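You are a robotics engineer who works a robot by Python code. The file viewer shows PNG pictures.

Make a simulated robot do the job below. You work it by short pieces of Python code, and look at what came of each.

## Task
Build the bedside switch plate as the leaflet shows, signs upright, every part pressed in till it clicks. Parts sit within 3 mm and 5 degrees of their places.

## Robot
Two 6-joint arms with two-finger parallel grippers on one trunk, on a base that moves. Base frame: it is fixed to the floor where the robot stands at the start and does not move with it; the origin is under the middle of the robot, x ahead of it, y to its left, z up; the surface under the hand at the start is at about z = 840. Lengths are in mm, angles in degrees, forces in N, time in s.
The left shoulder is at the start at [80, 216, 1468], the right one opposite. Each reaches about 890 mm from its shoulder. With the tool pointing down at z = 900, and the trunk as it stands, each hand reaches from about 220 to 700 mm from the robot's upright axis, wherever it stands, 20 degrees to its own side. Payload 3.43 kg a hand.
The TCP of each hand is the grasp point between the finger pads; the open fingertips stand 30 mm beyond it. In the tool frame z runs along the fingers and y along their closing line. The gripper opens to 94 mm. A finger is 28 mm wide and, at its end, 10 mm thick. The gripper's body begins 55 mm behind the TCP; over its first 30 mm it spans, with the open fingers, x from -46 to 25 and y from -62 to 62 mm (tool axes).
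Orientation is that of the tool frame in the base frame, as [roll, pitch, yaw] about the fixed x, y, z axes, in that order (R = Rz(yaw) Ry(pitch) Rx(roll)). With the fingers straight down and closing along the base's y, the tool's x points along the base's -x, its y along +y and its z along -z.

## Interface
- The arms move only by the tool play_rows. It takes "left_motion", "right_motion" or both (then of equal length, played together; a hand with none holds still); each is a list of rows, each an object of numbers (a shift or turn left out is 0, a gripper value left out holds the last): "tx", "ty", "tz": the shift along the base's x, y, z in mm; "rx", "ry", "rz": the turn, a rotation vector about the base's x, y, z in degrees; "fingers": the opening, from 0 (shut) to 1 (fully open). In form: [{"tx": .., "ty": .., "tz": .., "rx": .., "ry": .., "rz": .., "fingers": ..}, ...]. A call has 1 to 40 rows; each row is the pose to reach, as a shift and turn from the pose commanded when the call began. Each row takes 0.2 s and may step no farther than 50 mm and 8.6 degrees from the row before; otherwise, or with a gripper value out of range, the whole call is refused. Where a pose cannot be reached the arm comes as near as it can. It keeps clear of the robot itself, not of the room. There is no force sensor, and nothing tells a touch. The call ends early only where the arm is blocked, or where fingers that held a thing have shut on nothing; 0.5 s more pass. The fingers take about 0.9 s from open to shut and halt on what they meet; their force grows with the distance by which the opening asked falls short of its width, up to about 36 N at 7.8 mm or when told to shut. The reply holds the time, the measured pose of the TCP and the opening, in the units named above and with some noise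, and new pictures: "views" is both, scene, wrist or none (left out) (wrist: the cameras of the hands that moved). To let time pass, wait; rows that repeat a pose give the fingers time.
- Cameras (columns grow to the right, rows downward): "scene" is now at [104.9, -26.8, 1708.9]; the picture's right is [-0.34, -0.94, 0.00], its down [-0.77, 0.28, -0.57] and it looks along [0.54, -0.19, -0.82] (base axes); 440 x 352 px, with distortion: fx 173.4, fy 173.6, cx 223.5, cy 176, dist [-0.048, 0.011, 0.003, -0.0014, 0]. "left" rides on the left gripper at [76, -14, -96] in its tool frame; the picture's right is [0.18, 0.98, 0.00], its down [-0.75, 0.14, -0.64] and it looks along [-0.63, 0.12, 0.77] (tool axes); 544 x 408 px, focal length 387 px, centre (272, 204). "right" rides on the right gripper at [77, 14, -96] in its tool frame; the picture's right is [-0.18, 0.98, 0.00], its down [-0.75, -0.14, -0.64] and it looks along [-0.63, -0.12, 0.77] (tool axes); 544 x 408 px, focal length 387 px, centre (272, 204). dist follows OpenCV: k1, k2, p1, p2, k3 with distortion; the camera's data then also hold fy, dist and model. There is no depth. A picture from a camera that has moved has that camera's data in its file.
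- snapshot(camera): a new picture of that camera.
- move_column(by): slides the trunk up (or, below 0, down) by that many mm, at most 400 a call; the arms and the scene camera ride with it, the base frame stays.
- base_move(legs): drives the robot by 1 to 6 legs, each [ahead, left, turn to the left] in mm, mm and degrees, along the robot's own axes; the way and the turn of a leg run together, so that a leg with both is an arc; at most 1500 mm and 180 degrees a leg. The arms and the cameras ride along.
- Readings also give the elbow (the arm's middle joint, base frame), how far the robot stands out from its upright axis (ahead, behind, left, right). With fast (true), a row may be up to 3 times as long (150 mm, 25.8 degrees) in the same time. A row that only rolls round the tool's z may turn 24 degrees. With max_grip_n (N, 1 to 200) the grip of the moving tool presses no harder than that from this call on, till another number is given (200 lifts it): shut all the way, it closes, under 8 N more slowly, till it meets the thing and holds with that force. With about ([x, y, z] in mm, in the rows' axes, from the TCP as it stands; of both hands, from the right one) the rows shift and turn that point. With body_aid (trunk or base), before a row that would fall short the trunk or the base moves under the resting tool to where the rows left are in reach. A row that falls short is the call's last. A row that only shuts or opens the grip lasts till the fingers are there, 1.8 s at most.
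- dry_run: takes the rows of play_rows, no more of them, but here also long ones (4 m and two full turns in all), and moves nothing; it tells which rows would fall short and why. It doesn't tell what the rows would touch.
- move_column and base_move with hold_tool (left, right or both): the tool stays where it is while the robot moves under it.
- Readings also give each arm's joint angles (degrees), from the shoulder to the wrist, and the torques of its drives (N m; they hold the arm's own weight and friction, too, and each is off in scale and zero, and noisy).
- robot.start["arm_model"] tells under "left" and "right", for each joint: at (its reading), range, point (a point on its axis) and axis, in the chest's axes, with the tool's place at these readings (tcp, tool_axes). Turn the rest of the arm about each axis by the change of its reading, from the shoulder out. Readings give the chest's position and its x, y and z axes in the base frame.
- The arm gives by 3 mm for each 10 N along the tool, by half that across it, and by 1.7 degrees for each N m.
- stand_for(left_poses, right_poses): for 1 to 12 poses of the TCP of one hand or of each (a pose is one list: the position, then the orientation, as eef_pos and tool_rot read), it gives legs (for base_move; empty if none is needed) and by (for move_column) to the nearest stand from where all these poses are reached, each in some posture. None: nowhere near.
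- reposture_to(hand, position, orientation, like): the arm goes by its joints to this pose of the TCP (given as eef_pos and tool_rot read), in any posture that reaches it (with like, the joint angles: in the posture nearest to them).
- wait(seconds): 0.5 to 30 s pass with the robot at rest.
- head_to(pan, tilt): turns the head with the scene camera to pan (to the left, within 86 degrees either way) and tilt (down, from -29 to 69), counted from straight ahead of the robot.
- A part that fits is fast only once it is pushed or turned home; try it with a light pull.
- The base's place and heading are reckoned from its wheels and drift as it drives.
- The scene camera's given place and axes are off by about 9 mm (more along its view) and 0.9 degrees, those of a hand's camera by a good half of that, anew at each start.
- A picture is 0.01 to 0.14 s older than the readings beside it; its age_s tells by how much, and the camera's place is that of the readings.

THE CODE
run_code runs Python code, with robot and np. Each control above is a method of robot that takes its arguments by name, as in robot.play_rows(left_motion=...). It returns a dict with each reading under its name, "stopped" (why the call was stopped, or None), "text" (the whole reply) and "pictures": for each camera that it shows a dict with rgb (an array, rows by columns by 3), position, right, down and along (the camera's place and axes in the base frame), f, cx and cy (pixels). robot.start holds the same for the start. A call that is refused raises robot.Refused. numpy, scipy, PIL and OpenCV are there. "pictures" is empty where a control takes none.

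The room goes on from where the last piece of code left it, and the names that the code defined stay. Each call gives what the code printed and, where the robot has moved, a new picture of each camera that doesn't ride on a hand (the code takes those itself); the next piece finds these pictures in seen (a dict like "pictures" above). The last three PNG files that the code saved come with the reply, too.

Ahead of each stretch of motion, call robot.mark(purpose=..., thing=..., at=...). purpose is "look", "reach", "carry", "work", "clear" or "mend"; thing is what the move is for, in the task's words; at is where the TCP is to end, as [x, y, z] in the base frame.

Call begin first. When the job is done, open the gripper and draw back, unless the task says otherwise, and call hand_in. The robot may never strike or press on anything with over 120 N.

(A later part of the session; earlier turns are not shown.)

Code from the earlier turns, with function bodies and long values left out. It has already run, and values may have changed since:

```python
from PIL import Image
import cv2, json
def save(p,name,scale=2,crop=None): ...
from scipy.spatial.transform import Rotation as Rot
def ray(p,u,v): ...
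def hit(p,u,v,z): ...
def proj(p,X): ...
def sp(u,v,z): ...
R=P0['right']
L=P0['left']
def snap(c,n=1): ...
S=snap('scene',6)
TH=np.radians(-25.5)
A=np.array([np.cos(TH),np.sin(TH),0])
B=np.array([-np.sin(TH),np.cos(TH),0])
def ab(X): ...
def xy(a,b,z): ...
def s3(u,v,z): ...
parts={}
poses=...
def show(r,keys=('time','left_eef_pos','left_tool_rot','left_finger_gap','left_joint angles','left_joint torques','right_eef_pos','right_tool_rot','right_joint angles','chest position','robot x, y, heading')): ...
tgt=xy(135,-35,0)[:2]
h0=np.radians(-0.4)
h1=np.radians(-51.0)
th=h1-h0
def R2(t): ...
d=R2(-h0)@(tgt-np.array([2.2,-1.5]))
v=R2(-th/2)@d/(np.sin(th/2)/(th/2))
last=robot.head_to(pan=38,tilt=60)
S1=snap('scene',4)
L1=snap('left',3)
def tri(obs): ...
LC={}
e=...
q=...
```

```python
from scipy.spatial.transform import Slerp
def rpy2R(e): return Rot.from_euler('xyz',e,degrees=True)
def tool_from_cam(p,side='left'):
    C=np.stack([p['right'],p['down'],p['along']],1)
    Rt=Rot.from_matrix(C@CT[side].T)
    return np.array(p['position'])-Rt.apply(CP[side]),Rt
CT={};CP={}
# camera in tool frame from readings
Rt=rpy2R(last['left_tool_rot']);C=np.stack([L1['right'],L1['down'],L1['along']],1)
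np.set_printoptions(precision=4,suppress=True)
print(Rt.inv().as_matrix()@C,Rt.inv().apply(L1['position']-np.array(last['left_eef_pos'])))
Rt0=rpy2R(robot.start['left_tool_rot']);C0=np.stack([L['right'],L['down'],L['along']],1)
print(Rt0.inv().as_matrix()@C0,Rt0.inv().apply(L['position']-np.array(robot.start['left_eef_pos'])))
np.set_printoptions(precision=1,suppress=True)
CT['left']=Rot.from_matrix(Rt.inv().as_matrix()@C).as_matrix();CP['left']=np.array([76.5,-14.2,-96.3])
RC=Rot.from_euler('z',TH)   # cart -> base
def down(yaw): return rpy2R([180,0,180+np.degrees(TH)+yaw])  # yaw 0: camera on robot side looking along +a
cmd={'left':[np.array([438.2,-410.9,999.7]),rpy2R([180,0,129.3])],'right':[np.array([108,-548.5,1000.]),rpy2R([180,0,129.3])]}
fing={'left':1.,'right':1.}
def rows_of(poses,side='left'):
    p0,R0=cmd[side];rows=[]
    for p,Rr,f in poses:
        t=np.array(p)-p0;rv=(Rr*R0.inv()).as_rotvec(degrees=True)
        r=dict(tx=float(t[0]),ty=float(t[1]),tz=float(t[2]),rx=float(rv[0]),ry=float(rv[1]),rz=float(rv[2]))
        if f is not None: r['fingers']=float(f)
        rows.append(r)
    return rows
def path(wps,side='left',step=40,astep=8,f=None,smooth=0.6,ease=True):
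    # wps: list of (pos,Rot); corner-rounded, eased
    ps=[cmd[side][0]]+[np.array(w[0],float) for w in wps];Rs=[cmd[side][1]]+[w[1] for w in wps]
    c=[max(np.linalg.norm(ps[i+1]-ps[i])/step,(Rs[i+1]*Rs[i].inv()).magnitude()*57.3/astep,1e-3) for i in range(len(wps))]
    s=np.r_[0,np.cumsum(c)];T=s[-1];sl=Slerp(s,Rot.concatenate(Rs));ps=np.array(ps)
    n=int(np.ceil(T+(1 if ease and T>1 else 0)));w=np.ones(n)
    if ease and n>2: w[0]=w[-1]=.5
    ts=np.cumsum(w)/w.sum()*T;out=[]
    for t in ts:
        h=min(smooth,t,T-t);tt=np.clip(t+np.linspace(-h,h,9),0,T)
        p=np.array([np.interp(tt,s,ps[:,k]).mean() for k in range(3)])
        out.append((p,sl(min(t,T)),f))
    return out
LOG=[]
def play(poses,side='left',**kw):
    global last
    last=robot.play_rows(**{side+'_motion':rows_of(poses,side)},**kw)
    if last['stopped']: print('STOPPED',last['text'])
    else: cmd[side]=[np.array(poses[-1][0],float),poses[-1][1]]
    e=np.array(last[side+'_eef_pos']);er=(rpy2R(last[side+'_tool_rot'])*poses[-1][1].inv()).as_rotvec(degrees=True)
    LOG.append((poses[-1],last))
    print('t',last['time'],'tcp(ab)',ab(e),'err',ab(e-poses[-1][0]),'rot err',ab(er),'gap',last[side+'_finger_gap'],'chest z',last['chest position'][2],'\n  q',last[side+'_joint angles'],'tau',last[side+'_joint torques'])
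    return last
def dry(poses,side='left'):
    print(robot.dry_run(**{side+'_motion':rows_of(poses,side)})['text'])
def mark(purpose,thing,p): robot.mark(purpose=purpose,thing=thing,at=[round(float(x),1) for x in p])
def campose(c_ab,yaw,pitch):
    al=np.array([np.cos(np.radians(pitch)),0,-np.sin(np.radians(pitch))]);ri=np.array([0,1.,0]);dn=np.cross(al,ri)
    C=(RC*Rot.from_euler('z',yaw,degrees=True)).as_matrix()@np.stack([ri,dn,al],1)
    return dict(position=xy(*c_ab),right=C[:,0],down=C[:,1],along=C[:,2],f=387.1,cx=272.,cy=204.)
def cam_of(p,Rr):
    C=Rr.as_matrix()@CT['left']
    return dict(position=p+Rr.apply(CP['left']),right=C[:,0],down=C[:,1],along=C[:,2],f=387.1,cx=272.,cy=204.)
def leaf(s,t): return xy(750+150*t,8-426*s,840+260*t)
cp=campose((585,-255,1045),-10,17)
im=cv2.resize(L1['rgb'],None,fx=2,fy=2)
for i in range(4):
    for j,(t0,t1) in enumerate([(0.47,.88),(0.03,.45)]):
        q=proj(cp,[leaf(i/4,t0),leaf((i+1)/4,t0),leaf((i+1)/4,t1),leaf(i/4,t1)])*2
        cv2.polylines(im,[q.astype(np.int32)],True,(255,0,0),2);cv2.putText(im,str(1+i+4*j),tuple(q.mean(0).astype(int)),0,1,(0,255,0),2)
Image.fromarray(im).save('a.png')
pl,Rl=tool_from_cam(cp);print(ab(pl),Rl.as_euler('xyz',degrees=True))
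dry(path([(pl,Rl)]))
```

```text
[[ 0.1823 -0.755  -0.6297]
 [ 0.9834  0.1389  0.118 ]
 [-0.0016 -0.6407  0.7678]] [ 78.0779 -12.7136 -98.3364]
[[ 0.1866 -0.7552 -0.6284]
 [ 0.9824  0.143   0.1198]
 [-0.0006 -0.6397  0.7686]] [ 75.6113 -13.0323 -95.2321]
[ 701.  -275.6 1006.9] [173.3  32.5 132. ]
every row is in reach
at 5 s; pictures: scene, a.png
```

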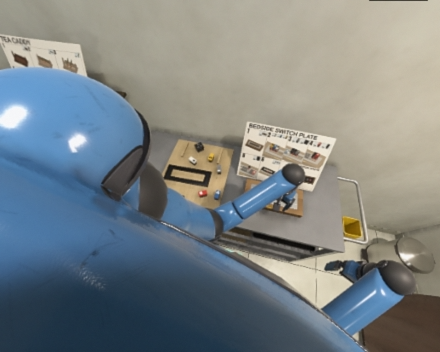

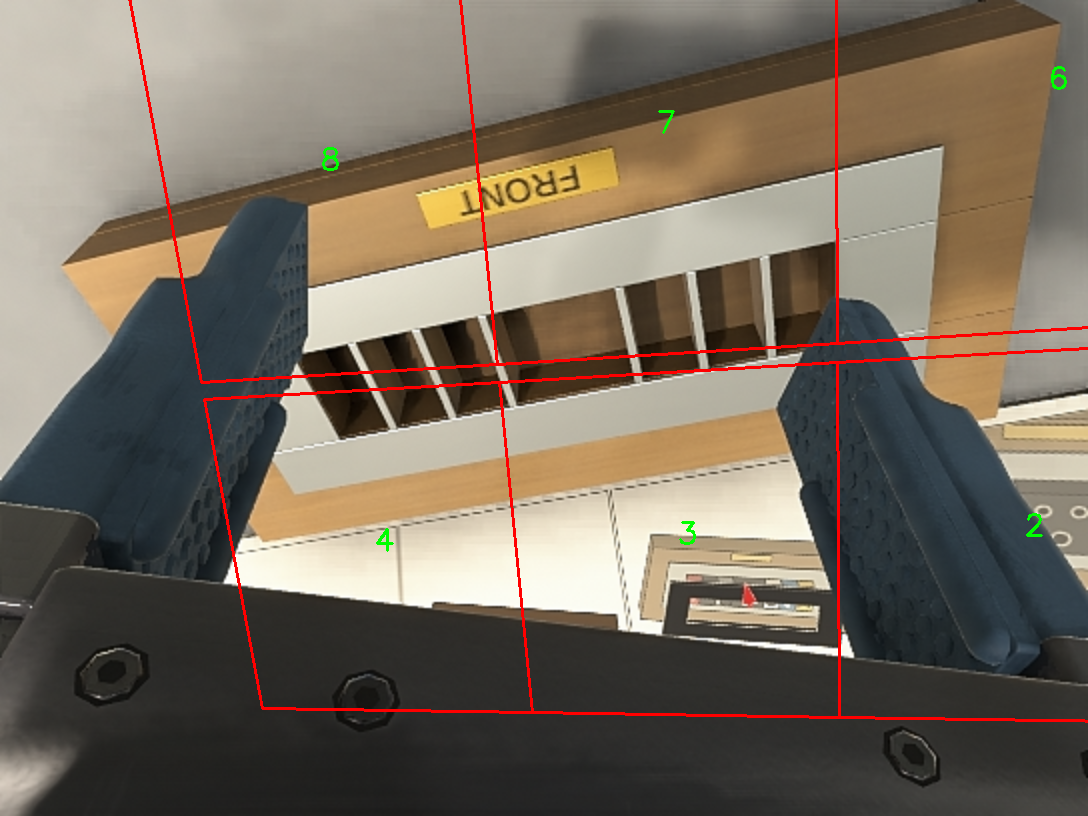

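```python
cp=campose((588,-260,1042),-11,15)
pl,Rl=tool_from_cam(cp)
mark('look','leaflet',pl)
play(path([(pl,Rl)]))
L2=snap('left',4)
def saver(p,name,scale=2.5,crop=None):
    q=dict(p);q['rgb']=p['rgb'][::-1,::-1];save(q,name,scale,crop)
saver(L2,'l.png',2.8)
saver(L2,'l2.png',9,(300,290,470,380))
```

```text
t 6.2 tcp(ab) [ 704.3 -281.7 1007.3] err [-0.5  1.1 -0.8] rot err [ 0.2  0.2 -0.3] gap 94.0 chest z 1467.9 
  q [-27.9, 20.9, 0.0, 81.9, -23.2, -76.3, 31.6] tau [-0.95, 15.21, -0.24, 8.77, -0.16, 0.63, 0.08]
at 6 s; pictures: scene, l.png, l2.png
```

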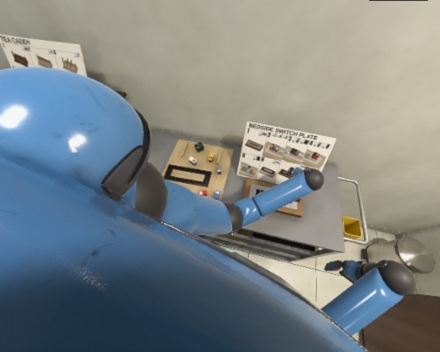

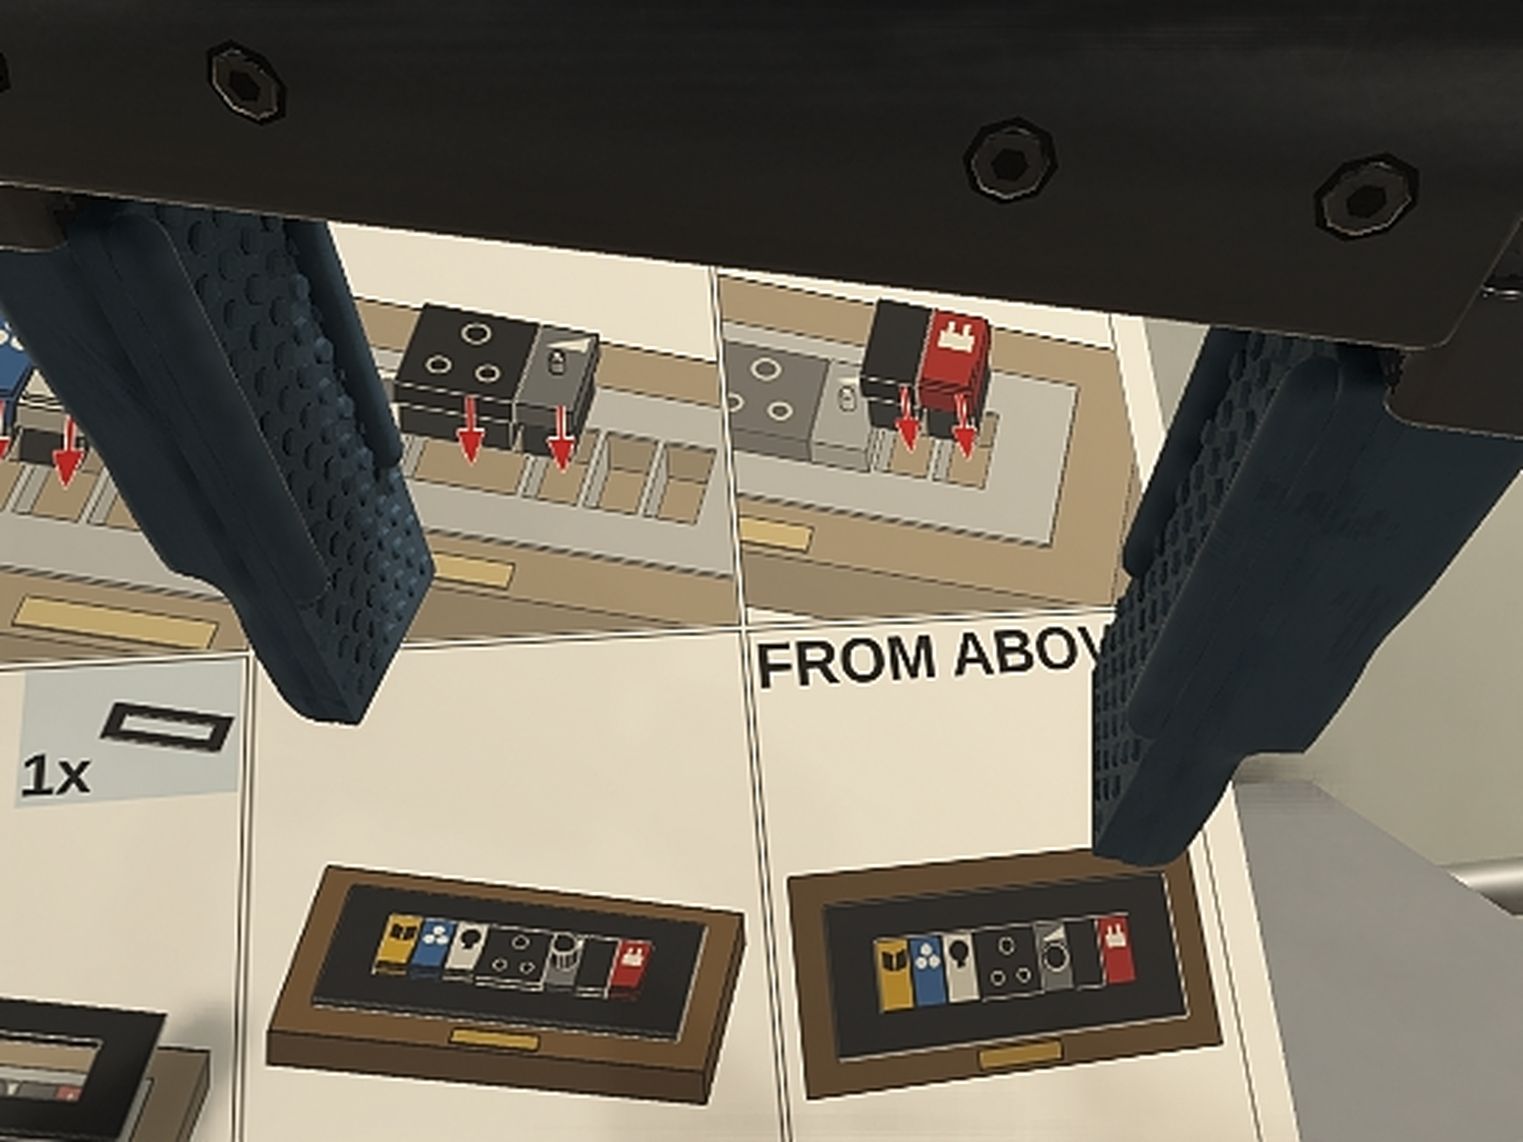

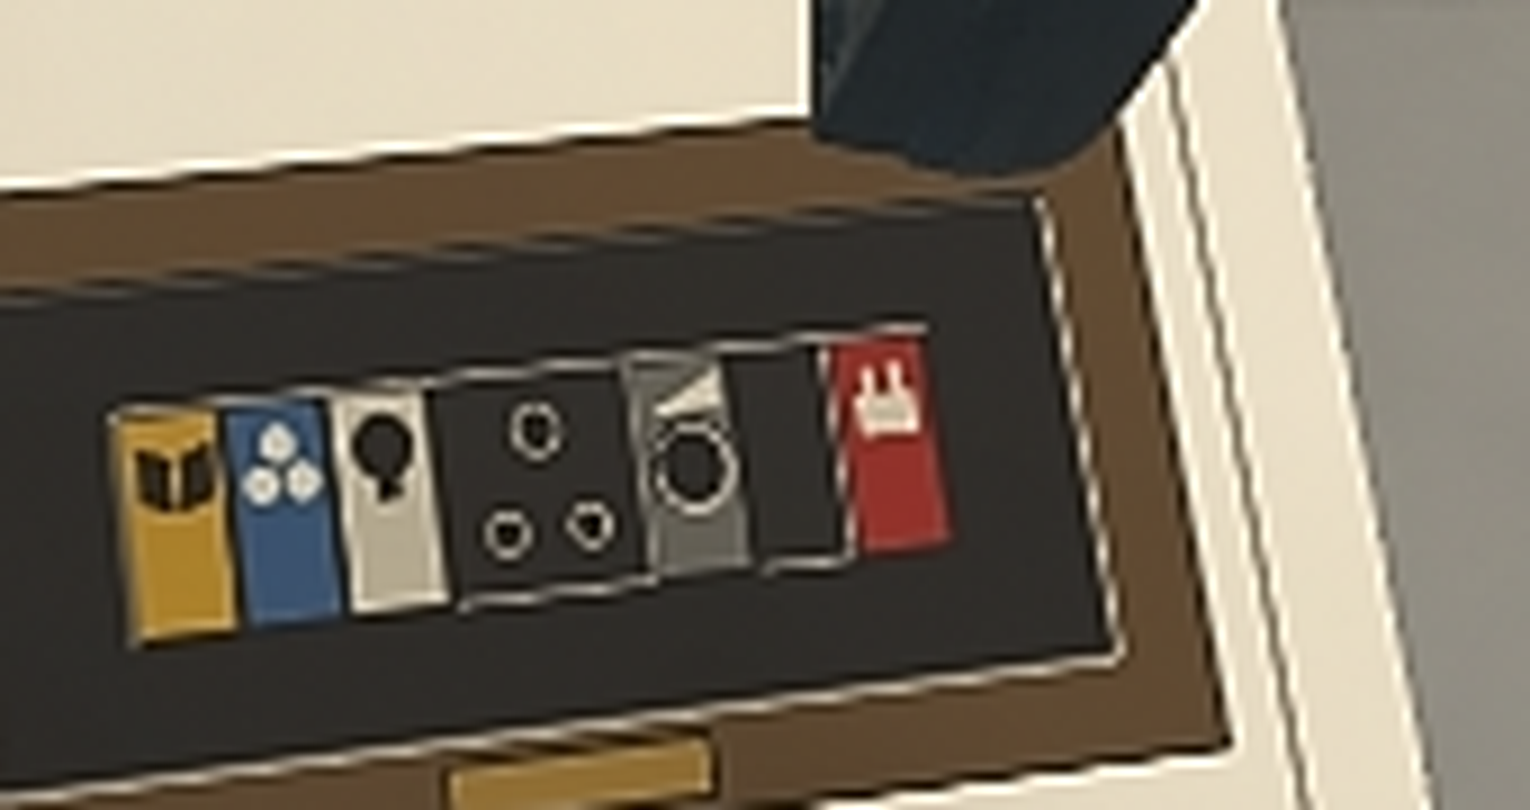

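```python
mark('reach','yellow switch',xy(812,190,975))
play(path([(xy(665,-65,995),down(-88))]))
def shot(n=2):
    p=snap('left',n);p['cmd']=(cmd['left'][0].copy(),cmd['left'][1]);p['read']=last;return p
L2['cmd']=(pl,Rl);L1['cmd']=(np.array([438.2,-410.9,999.7]),rpy2R([180,0,129.3]))
L3=shot()
save(L3,'l.png',2.8)
dry(path([(xy(720,110,985),down(-90)),(xy(812,200,975),down(-90))]))
print(ab(hit(S1,110+606/6-.5,90+402/6-.5,875)))
```

```text
t 8.8 tcp(ab) [663.8 -64.3 993.9] err [-1.2  0.7 -1.1] rot err [-0.1  0.3 -0.3] gap 94.0 chest z 1467.9 
  q [-2.5, 10.4, 0.0, 100.9, 0.3, -111.5, -60.3] tau [-0.69, 11.6, -0.2, 7.64, 0.26, -0.11, 0.05]
every row is in reach
[814.7 180.5 875. ]
at 9 s; pictures: scene, l.png
```

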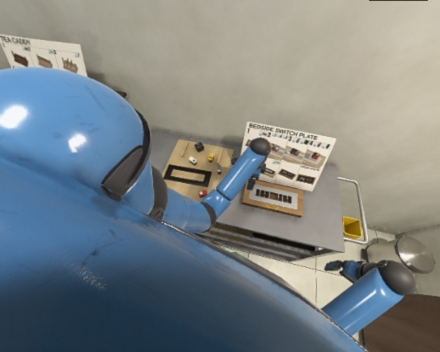

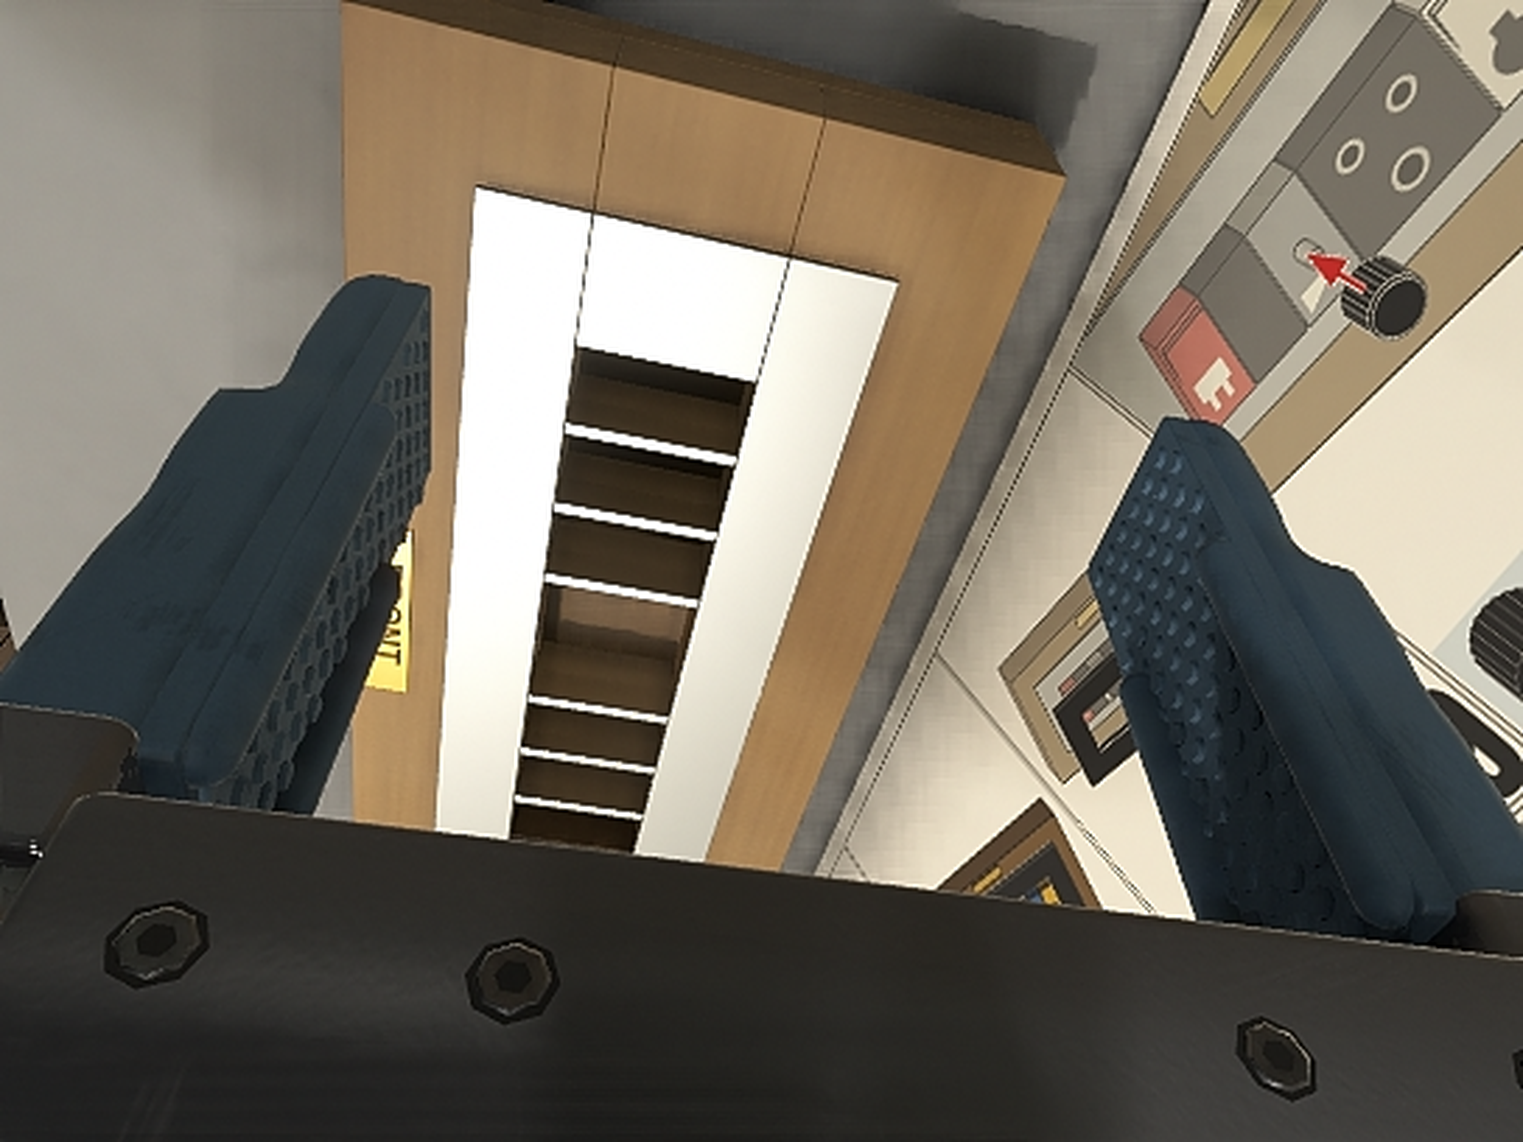

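```python
play(path([(xy(700,110,990),down(-90)),(xy(813,205,965),down(-90))],f=0.8))
L4=shot()
save(L4,'l.png',2.8)
def zoom(p,name,box,scale,pts=None,lines=None,gamma=1.0,grid=10):
    x0,y0,x1,y1=box
    im=(255*(p['rgb']/255.)**gamma).astype(np.uint8)[y0:y1,x0:x1]
    im=cv2.resize(im,None,fx=scale,fy=scale,interpolation=cv2.INTER_CUBIC)
    T=lambda q:(int(round(((q[0]-x0+.5)*scale-.5)*16)),int(round(((q[1]-y0+.5)*scale-.5)*16)))
    if lines is not None:
        for a,b in lines: cv2.line(im,T(a),T(b),(0,255,0),1,cv2.LINE_AA,4)
    if pts is not None:
        for q in pts: cv2.circle(im,T(q),3*16,(255,0,0),1,cv2.LINE_AA,4)
    Image.fromarray(im).save(name)
```

```text
t 11.3 tcp(ab) [812.9 205.4 966.4] err [-0.1  0.4  1.4] rot err [-0.2  0.1  0.2] gap 74.9 chest z 1467.9 
  q [33.9, 27.2, 0.0, 71.0, 0.1, -98.3, -98.4] tau [-1.28, 16.26, -0.3, 8.3, 0.12, 0.05, 0.12]
at 11 s; pictures: scene, l.png
```

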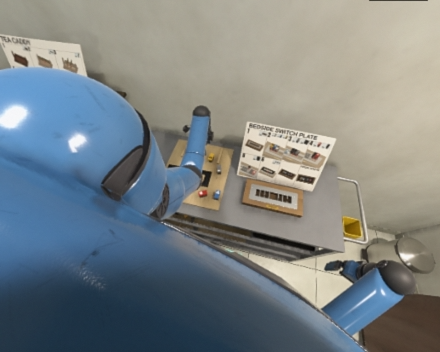

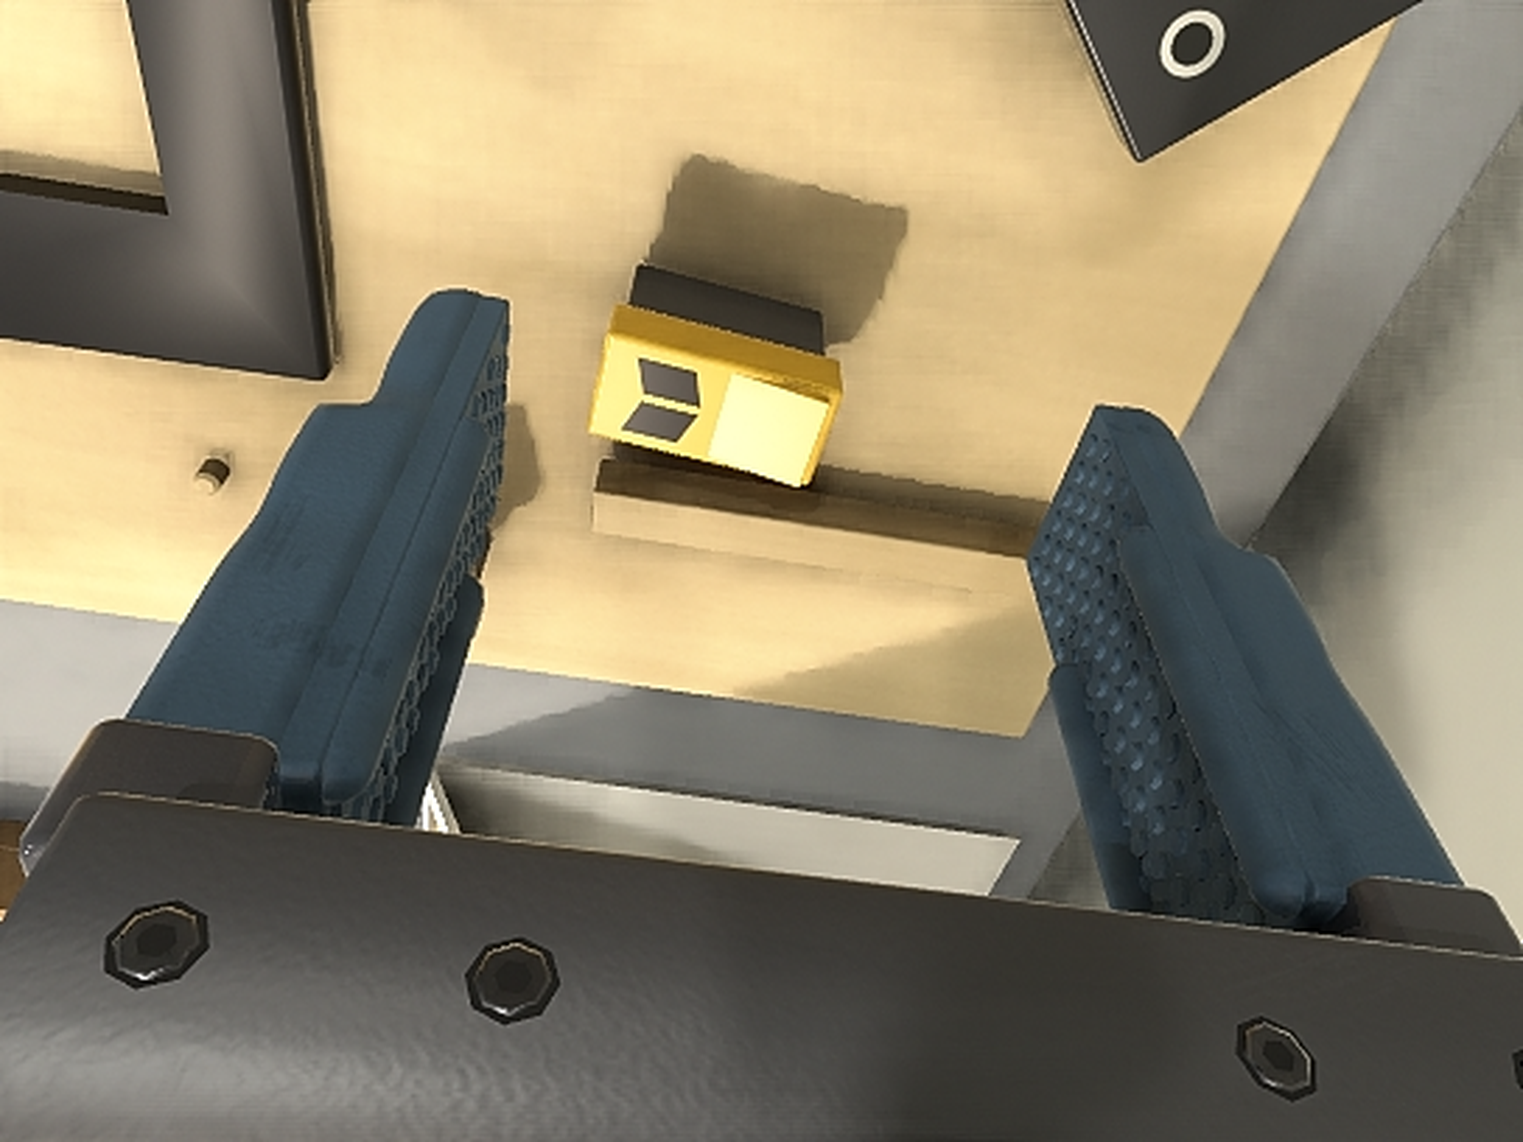

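```python
zoom(L1,'a.png',(130,60,490,260),4)
zoom(L3,'b.png',(110,0,400,310),4)
zoom(L4,'c.png',(160,80,420,220),6)
```

```text
at 11 s; pictures: a.png, b.png, c.png
```

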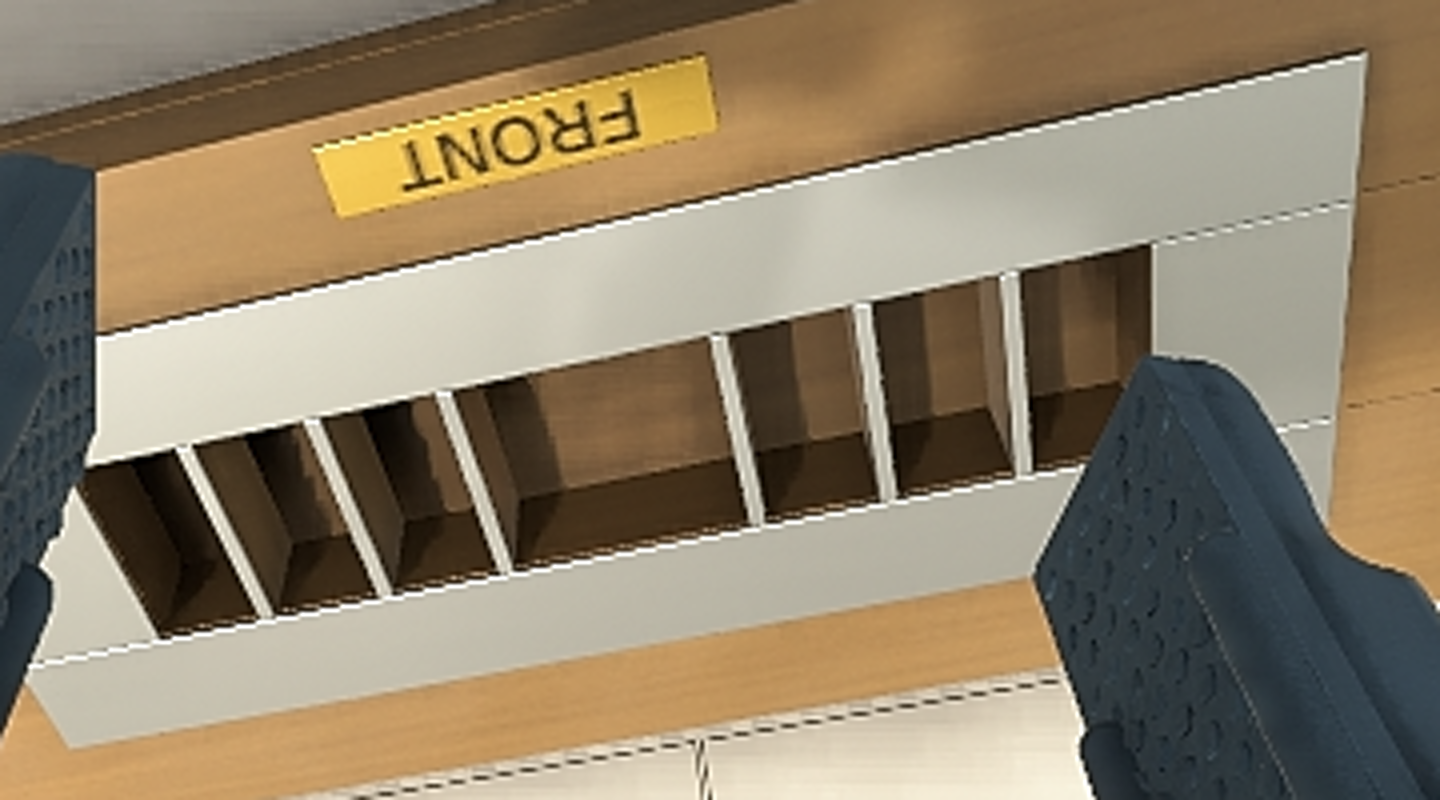

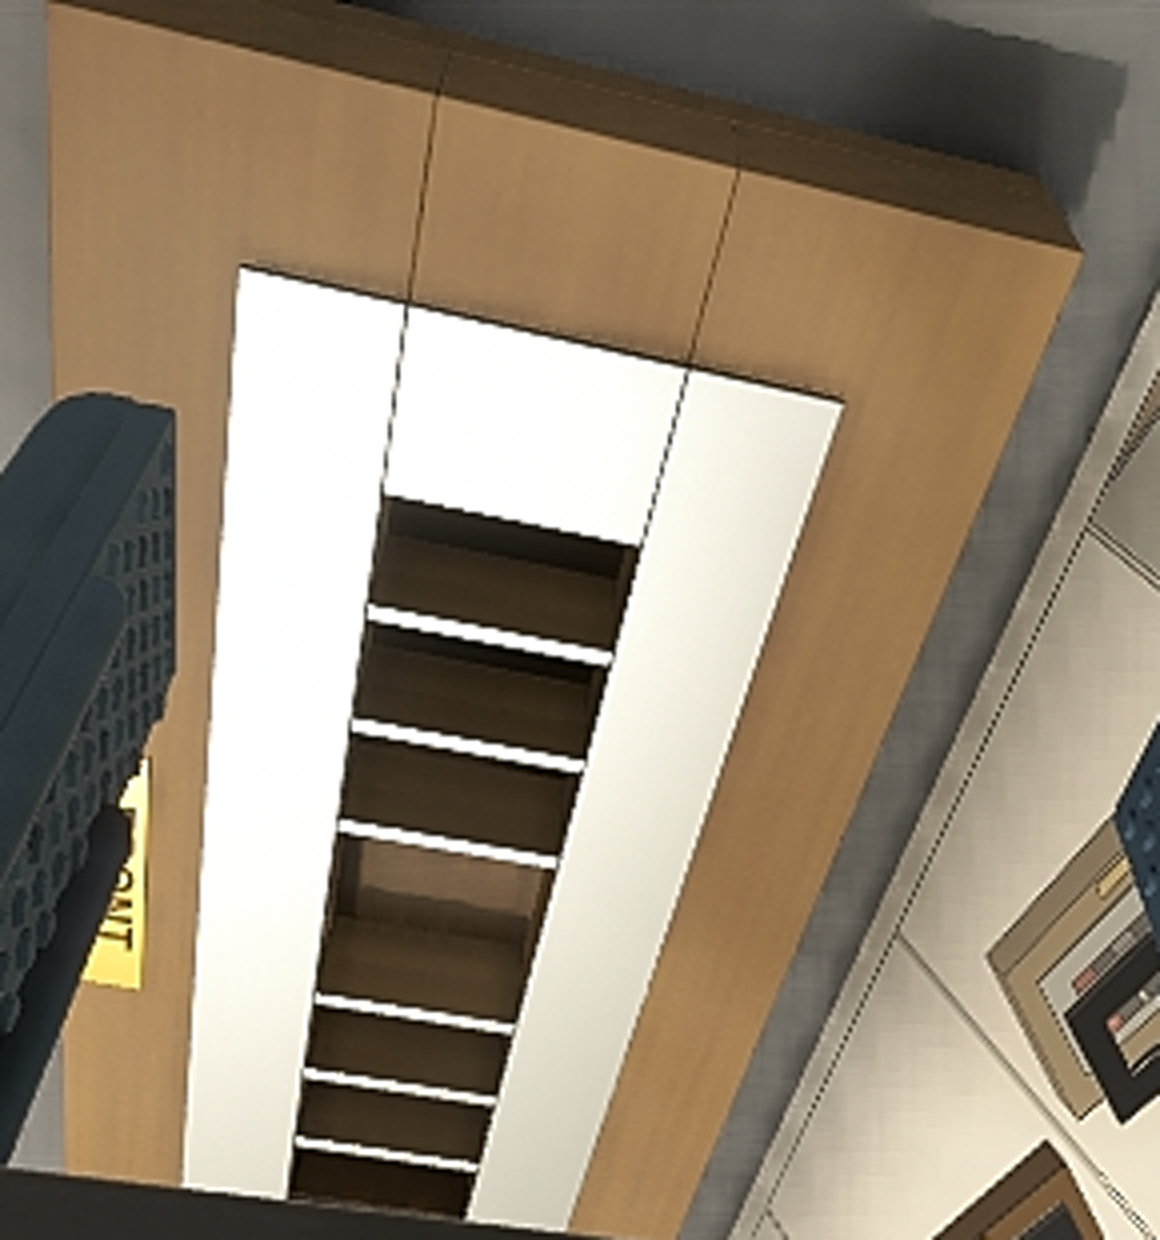

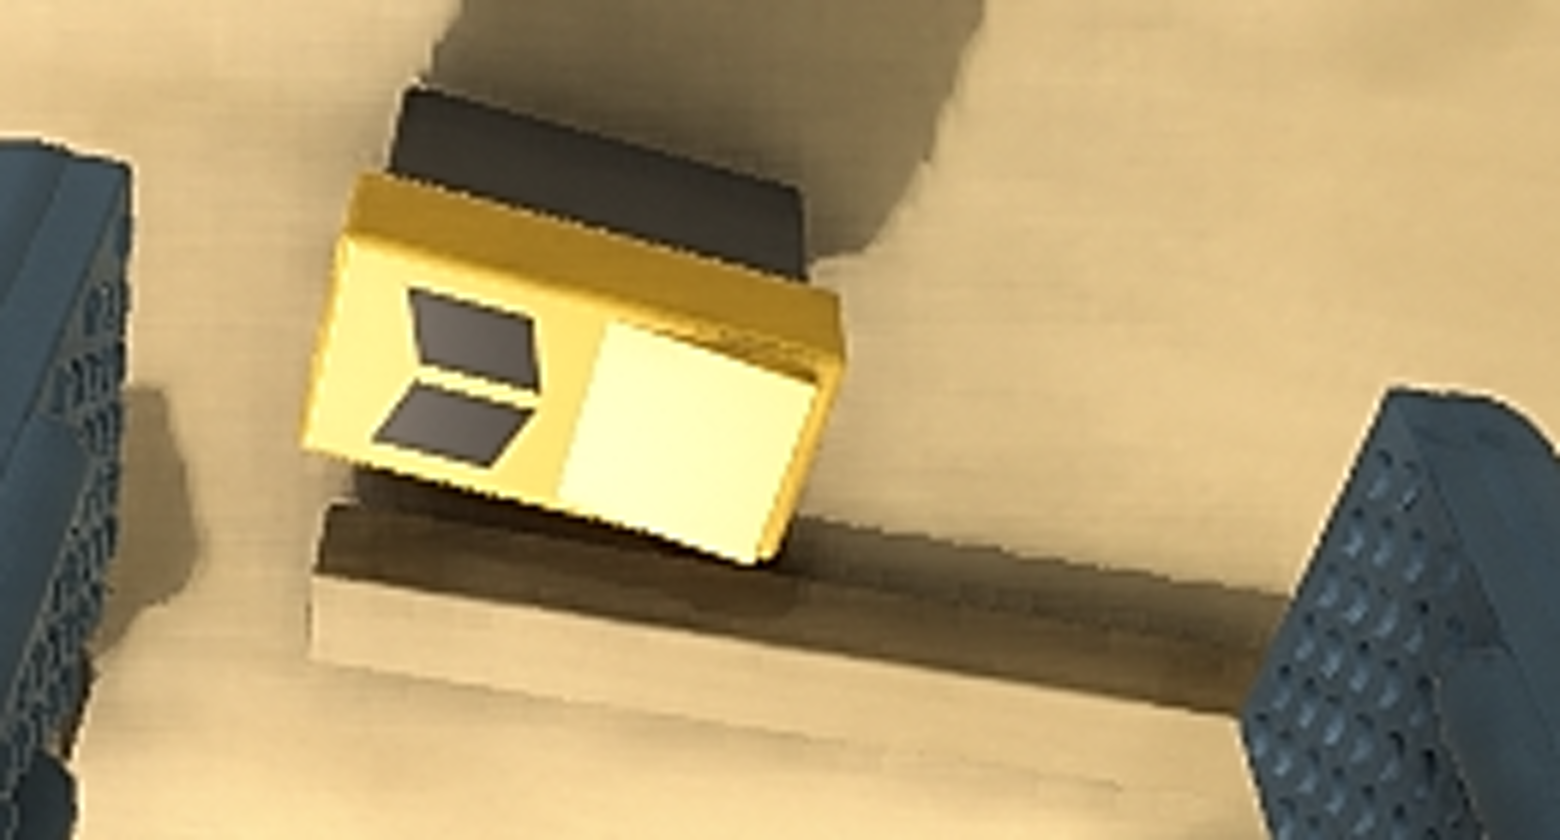

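```python
from scipy.optimize import least_squares
def zoom(p,name,box,scale,pts=None,lines=None,gamma=1.0):
    x0,y0,x1,y1=box
    im=(255*(p['rgb']/255.)**gamma).astype(np.uint8)[y0:y1,x0:x1]
    im=cv2.resize(im,None,fx=scale,fy=scale,interpolation=cv2.INTER_CUBIC)
    T=lambda q:(int(round(((q[0]-x0)*scale-.5)*16)),int(round(((q[1]-y0)*scale-.5)*16)))
    if lines is not None:
        for l in lines: cv2.line(im,T(l[0]),T(l[1]),l[2] if len(l)>2 else (0,255,0),1,cv2.LINE_AA,4)
    if pts is not None:
        for q in pts: cv2.circle(im,T(q),3*16,(255,0,0),1,cv2.LINE_AA,4)
    Image.fromarray(im).save(name)
def px(o,s): return lambda u,v:np.array([o[0]+u/s,o[1]+v/s])
CT0=Rot.from_matrix(np.array([[.1845,-.7551,-.629],[.9829,.141,.119],[0,-.640,.768]]));CP0=np.array([76.4,-14.,-96.3])
V={'L1':L1,'L3':L3}
OBS=[]
f1=px((130,60),4);f3=px((110,0),4);f4=px((160,80),6);g=px((0,0),2.5)
for k,a_,b_ in zip([3,2,1,-1,-2,-3],[(1009,271),(862,303),(719,334),(444,393),(312,421),(182,448)],[(1024,474),(888,500),(756,525),(504,573),(383,596),(265,618)]):
    OBS+=[('L1',('div',k,-1),f1(*a_)),('L1',('div',k,1),f1(*b_))]
for k,a_,b_ in zip([3,2,1,-1,-2,-3],[(367,610),(352,723),(338,825),(315,998),(305,1072),(296,1140)],[(611,659),(583,767),(558,863),(515,1029),(496,1101),(478,1167)]):
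    OBS+=[('L3',('div',k,-1),f3(*a_)),('L3',('div',k,1),f3(*b_))]
OBS+=[('L1',('end',1,-1),f1(1152,242)),('L1',('end',-1,1),f1(160,638)),('L1',('pl',1,-1),f1(1365,54)),('L1',('pl',-1,1),f1(71,748)),
 ('L1',('wd',1,-1),g(1325,31)),('L1',('wd',-1,-1),g(78,330)),('L1',('wd',-1,1),g(328,676)),('L1',('wd',1,1),g(1246,520)),
 ('L3',('end',1,-1),f3(383,494)),('L3',('end',1,1),f3(641,547)),('L3',('pl',1,-1),f3(240,267)),('L3',('pl',1,1),f3(843,404)),('L3',('wd',1,-1),f3(49,2)),('L3',('wd',1,1),f3(1083,253)),
 ('L3',('wb',1,1),f3(1038,178)),('L1',('wb',-1,-1),g(132,277))]
FO=[(1,-47,f3(174,411)),(-1,-47,f3(175,672)),(1,47,f1(1149,356)),(-1,47,f1(1033,577)),(1,-37.55,f4(130,165)),(1,37.55,f4(1390,390)),(-1,37.55,f4(1240,718))]
names=['a','b','yaw','z','pitch','h','dw','pL','pW','wL','wW','pt','zt','fw','fz','fy']
x00=[654,-194,0,871,22.5,19,1.5,120,43,154,72,1.5,840,13,30,0]
def fpt(F,key):
    k,i,j=key
    if k=='div': s,t,z=i*F['pitch'],j*F['h'],F['z']
    if k=='end': s,t,z=i*(4*F['pitch']-F['dw']),j*F['h'],F['z']
    if k=='pl': s,t,z=i*F['pL'],j*F['pW'],F['z']
    if k=='wd': s,t,z=i*F['wL'],j*F['wW'],F['z']-F['pt']
    if k=='wb': s,t,z=i*F['wL'],j*F['wW'],F['zt']
    return fx(t,s,z,F)
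def fx(t,s,z,F_=None):
    F_=F_ or F
    q=R2(np.radians(F_['yaw']))@np.array([t,s]);return xy(F_['a']+q[0],F_['b']+q[1],z)
def mkcam(p,Rr,c,rgb=None):
    C=(Rr*Rot.from_rotvec(c[3:],degrees=True)*CT0).as_matrix()
    return dict(position=p+Rr.apply(CP0+c[:3]),right=C[:,0],down=C[:,1],along=C[:,2],f=387.1,cx=272.,cy=204.,rgb=rgb)
def tpose(p):
    # blend of commanded pose, reading and the picture's pose
    C=Rot.from_matrix(np.stack([p['right'],p['down'],p['along']],1))*CT0.inv()
    ps=[p['cmd'][0],p['position']-C.apply(CP0)];Rs=[p['cmd'][1],C];w=[2,1]
    if 'read' in p: ps.append(np.array(p['read']['left_eef_pos']));Rs.append(rpy2R(p['read']['left_tool_rot']));w.append(1)
    return np.average(ps,0,w),Rot.concatenate(Rs).mean(w)
def BA():
    global F,CAL
    vs=list(V);tp={v:tpose(V[v]) for v in vs};n=len(names)
    def res(x):
        Fq=dict(zip(names,x[6:6+n]));c=x[:6];d=x[6+n:].reshape(-1,6)
        cams={v:mkcam(tp[v][0]+d[i,:3],Rot.from_rotvec(d[i,3:],degrees=True)*tp[v][1],c) for i,v in enumerate(vs)}
        r=[(proj(cams[v],fpt(Fq,k))[0]-uv)/.4 for v,k,uv in OBS]
        c0=mkcam(np.zeros(3),Rot.identity(),c)
        r+=[(proj(c0,[s*Fq['fw'],y+np.sign(y)*Fq['fy'],Fq['fz']])[0]-uv)/.8 for s,y,uv in FO]
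        r+=[c[:3]/3.5,c[3:]/.4,d[:,:3].ravel()/.5,d[:,3:].ravel()/.15,[(Fq['fz']-30)/1.,Fq['fy']/.6]]
        return np.concatenate(r)
    s=least_squares(res,np.r_[np.zeros(6),x00,np.zeros(6*len(vs))],loss='soft_l1',f_scale=2)
    sd=np.sqrt(np.diag(np.linalg.inv(s.jac.T@s.jac)))
    CAL=s.x[:6];F=dict(zip(names,s.x[6:6+n]))
    with np.printoptions(precision=2):
        print('cal',CAL,sd[:6]);print({k:(round(F[k],2),round(sd[6+i],2)) for i,k in enumerate(names)});print(s.x[6+n:].reshape(-1,6))
        print('rms',np.sqrt(np.mean(s.fun[:2*len(OBS)]**2))*.4,'finger',s.fun[2*len(OBS):2*len(OBS)+2*len(FO)]*.8)
BA()
def cam(p): return mkcam(*tpose(p),CAL,p['rgb'])
for p in (L3,L4):
    C=Rot.from_matrix(np.stack([p['right'],p['down'],p['along']],1))*CT0.inv()
    print(ab(p['position']-C.apply(CP0)-p['cmd'][0]),ab((C*p['cmd'][1].inv()).as_rotvec(degrees=True)))
```

```text
cal [ 1.03 -3.94  4.55  0.33 -0.17 -0.1 ] [0.94 0.5  1.67 0.14 0.14 0.15]
{'a': (np.float64(646.44), np.float64(0.62)), 'b': (np.float64(-199.04), np.float64(0.62)), 'yaw': (np.float64(-0.55), np.float64(0.17)), 'z': (np.float64(874.7), np.float64(1.4)), 'pitch': (np.float64(23.23), np.float64(0.13)), 'h': (np.float64(20.07), np.float64(0.12)), 'dw': (np.float64(1.66), np.float64(0.19)), 'pL': (np.float64(121.08), np.float64(0.66)), 'pW': (np.float64(43.45), np.float64(0.27)), 'wL': (np.float64(148.93), np.float64(0.81)), 'wW': (np.float64(69.06), np.float64(0.39)), 'pt': (np.float64(2.14), np.float64(0.23)), 'zt': (np.float64(841.07), np.float64(1.46)), 'fw': (np.float64(13.4), np.float64(0.21)), 'fz': (np.float64(29.68), np.float64(1.0)), 'fy': (np.float64(0.1), np.float64(0.49))}
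[[ 0.11 -0.26 -0.06  0.08  0.07 -0.01]
 [-0.11  0.26  0.06 -0.13  0.06 -0.06]]
rms 0.26056161921204 finger [-0.13  0.24  0.13 -0.29 -0.73 -0.39  0.56 -0.26  0.07  0.41  0.3  -0.64
  0.05  0.91]
[-2.9  1.6 -1.3] [-0.4  0.3 -0.4]
[-0.8  0.1  2.1] [-0.3  0.1  0.2]
at 11 s; pictures: none, as the robot has not moved
```

```python
c4=cam(L4)
# module frame: t toward sign end, s to its left; psi = sign direction in cart axes
def mp(m,t,s,z):
    q=R2(np.radians(m[2]))@np.array([t,s]);return xy(m[0]+q[0],m[1]+q[1],z)
for zb in (845,847,849):
    def res(x):
        m=x[:3];Lc,Wc,Lb,hb,hc=x[3:];Wb=Wc-1.8
        P=[mp(m,Lc,-Wc,zb+hb+hc),mp(m,Lc,Wc,zb+hb+hc),mp(m,-Lc,-Wc,zb+hb+hc),mp(m,-Lc,Wc,zb+hb+hc),mp(m,Lc,-Wc,zb+hb),mp(m,-Lc,-Wc,zb+hb),mp(m,Lb,-Wb,zb),mp(m,-Lb,-Wb,zb)]
        U=[f4(*q) for q in [(340,231),(300,448),(849,358),(777,566),(360,170),(839,292),(405,84),(803,186)]]
        return (proj(c4,P)-U).ravel()
    s=least_squares(res,[810,185,175,22.5,11,19,22,14]);print(zb,s.x,s.fun)
print('board corner',[ab(hit(c4,1024/2.8,737/2.8,z)) for z in (846,848)])
print('socket corner',ab(hit(c4,1141/2.8,161/2.8,885)),ab(hit(c4,1192/2.8,44/2.8,885)),ab(hit(c4,1422/2.8,0,885)))
print('frame',[ab(hit(c4,u/2.8,v/2.8,856)) for u,v in [(325,379),(168,214),(290,0),(0,339)]])
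print('peg',ab(hit(c4,215/2.8,465/2.8,847)))
```

```text
845 [805.3 172.9 175.3  22.5  11.3  20.1  23.1  11.8] [ 0.4  0.3 -0.3  0.5  0.1  0.1 -0.6 -0.8 -0.3 -0.1  0.6 -0.   0.1 -0.1
 -0.   0.1]
847 [805.2 173.9 175.3  22.3  11.2  19.9  22.9  11.7] [ 0.4  0.3 -0.3  0.5  0.1  0.1 -0.6 -0.8 -0.3 -0.1  0.6 -0.   0.  -0.1
 -0.   0.1]
849 [805.1 175.  175.3  22.   11.1  19.7  22.7  11.6] [ 0.5  0.3 -0.3  0.5  0.1  0.1 -0.6 -0.8 -0.3 -0.1  0.6 -0.   0.  -0.1
 -0.   0.1]
board corner [array([913.7,  60.7, 846. ]), array([912.6,  62.8, 848. ])]
socket corner [863.6 234.5 885. ] [864. 252. 885.] [893.7 263.7 885. ]
frame [array([724.5, 150.6, 856. ]), array([697.4, 181.7, 856. ]), array([723.5, 224.4, 856. ]), array([658.9, 147.3, 856. ])]
peg [694.3 115.9 847. ]
at 11 s; pictures: none, as the robot has not moved
```

```python
M={'yellow':[805.3,173.5,175.3]}
mark('reach','yellow switch',xy(805.3,173.5,901.5))
play(path([(xy(805.3,173.5,918),down(-94.7))],f=0.68,step=30))
L5=shot()
ZB=846.;HB=23.;HC=11.8;LCAP=22.4;WCAP=11.25;LB=19.8;WB=9.55
def box_lines(c,fn,Lh,Wh,z0,z1,col=(0,255,0)):
    cs=[(Lh,Wh),(Lh,-Wh),(-Lh,-Wh),(-Lh,Wh)]
    lo=proj(c,[fn(t,s,z0) for t,s in cs]);hi=proj(c,[fn(t,s,z1) for t,s in cs])
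    return [(lo[i],lo[(i+1)%4],col) for i in range(4)]+[(hi[i],hi[(i+1)%4],col) for i in range(4)]+[(lo[i],hi[i],col) for i in range(4)]
def mod_lines(c,m,zb=None,ex=0):
    zb=ZB if zb is None else zb;fn=lambda t,s,z:mp(m,t,s,z)
    return box_lines(c,fn,LCAP,WCAP+ex,zb+HB,zb+HB+HC)+box_lines(c,fn,LB,WB+ex,zb,zb,(255,0,255))
zoom(L5,'a.png',(160,50,420,240),6)
zoom(L5,'b.png',(160,50,420,240),4,lines=mod_lines(cam(L5),M['yellow']))
```

```text
t 12.3 tcp(ab) [803.7 171.1 919.7] err [-1.6 -2.4  1.7] rot err [ 0.1 -0.2 -0.1] gap 64.1 chest z 1467.9 
  q [30.2, 24.9, 0.0, 66.3, -0.1, -91.0, -99.6] tau [-1.0, 15.62, -0.21, 8.35, 0.22, -0.03, 0.13]
at 12 s; pictures: scene, a.png, b.png
```

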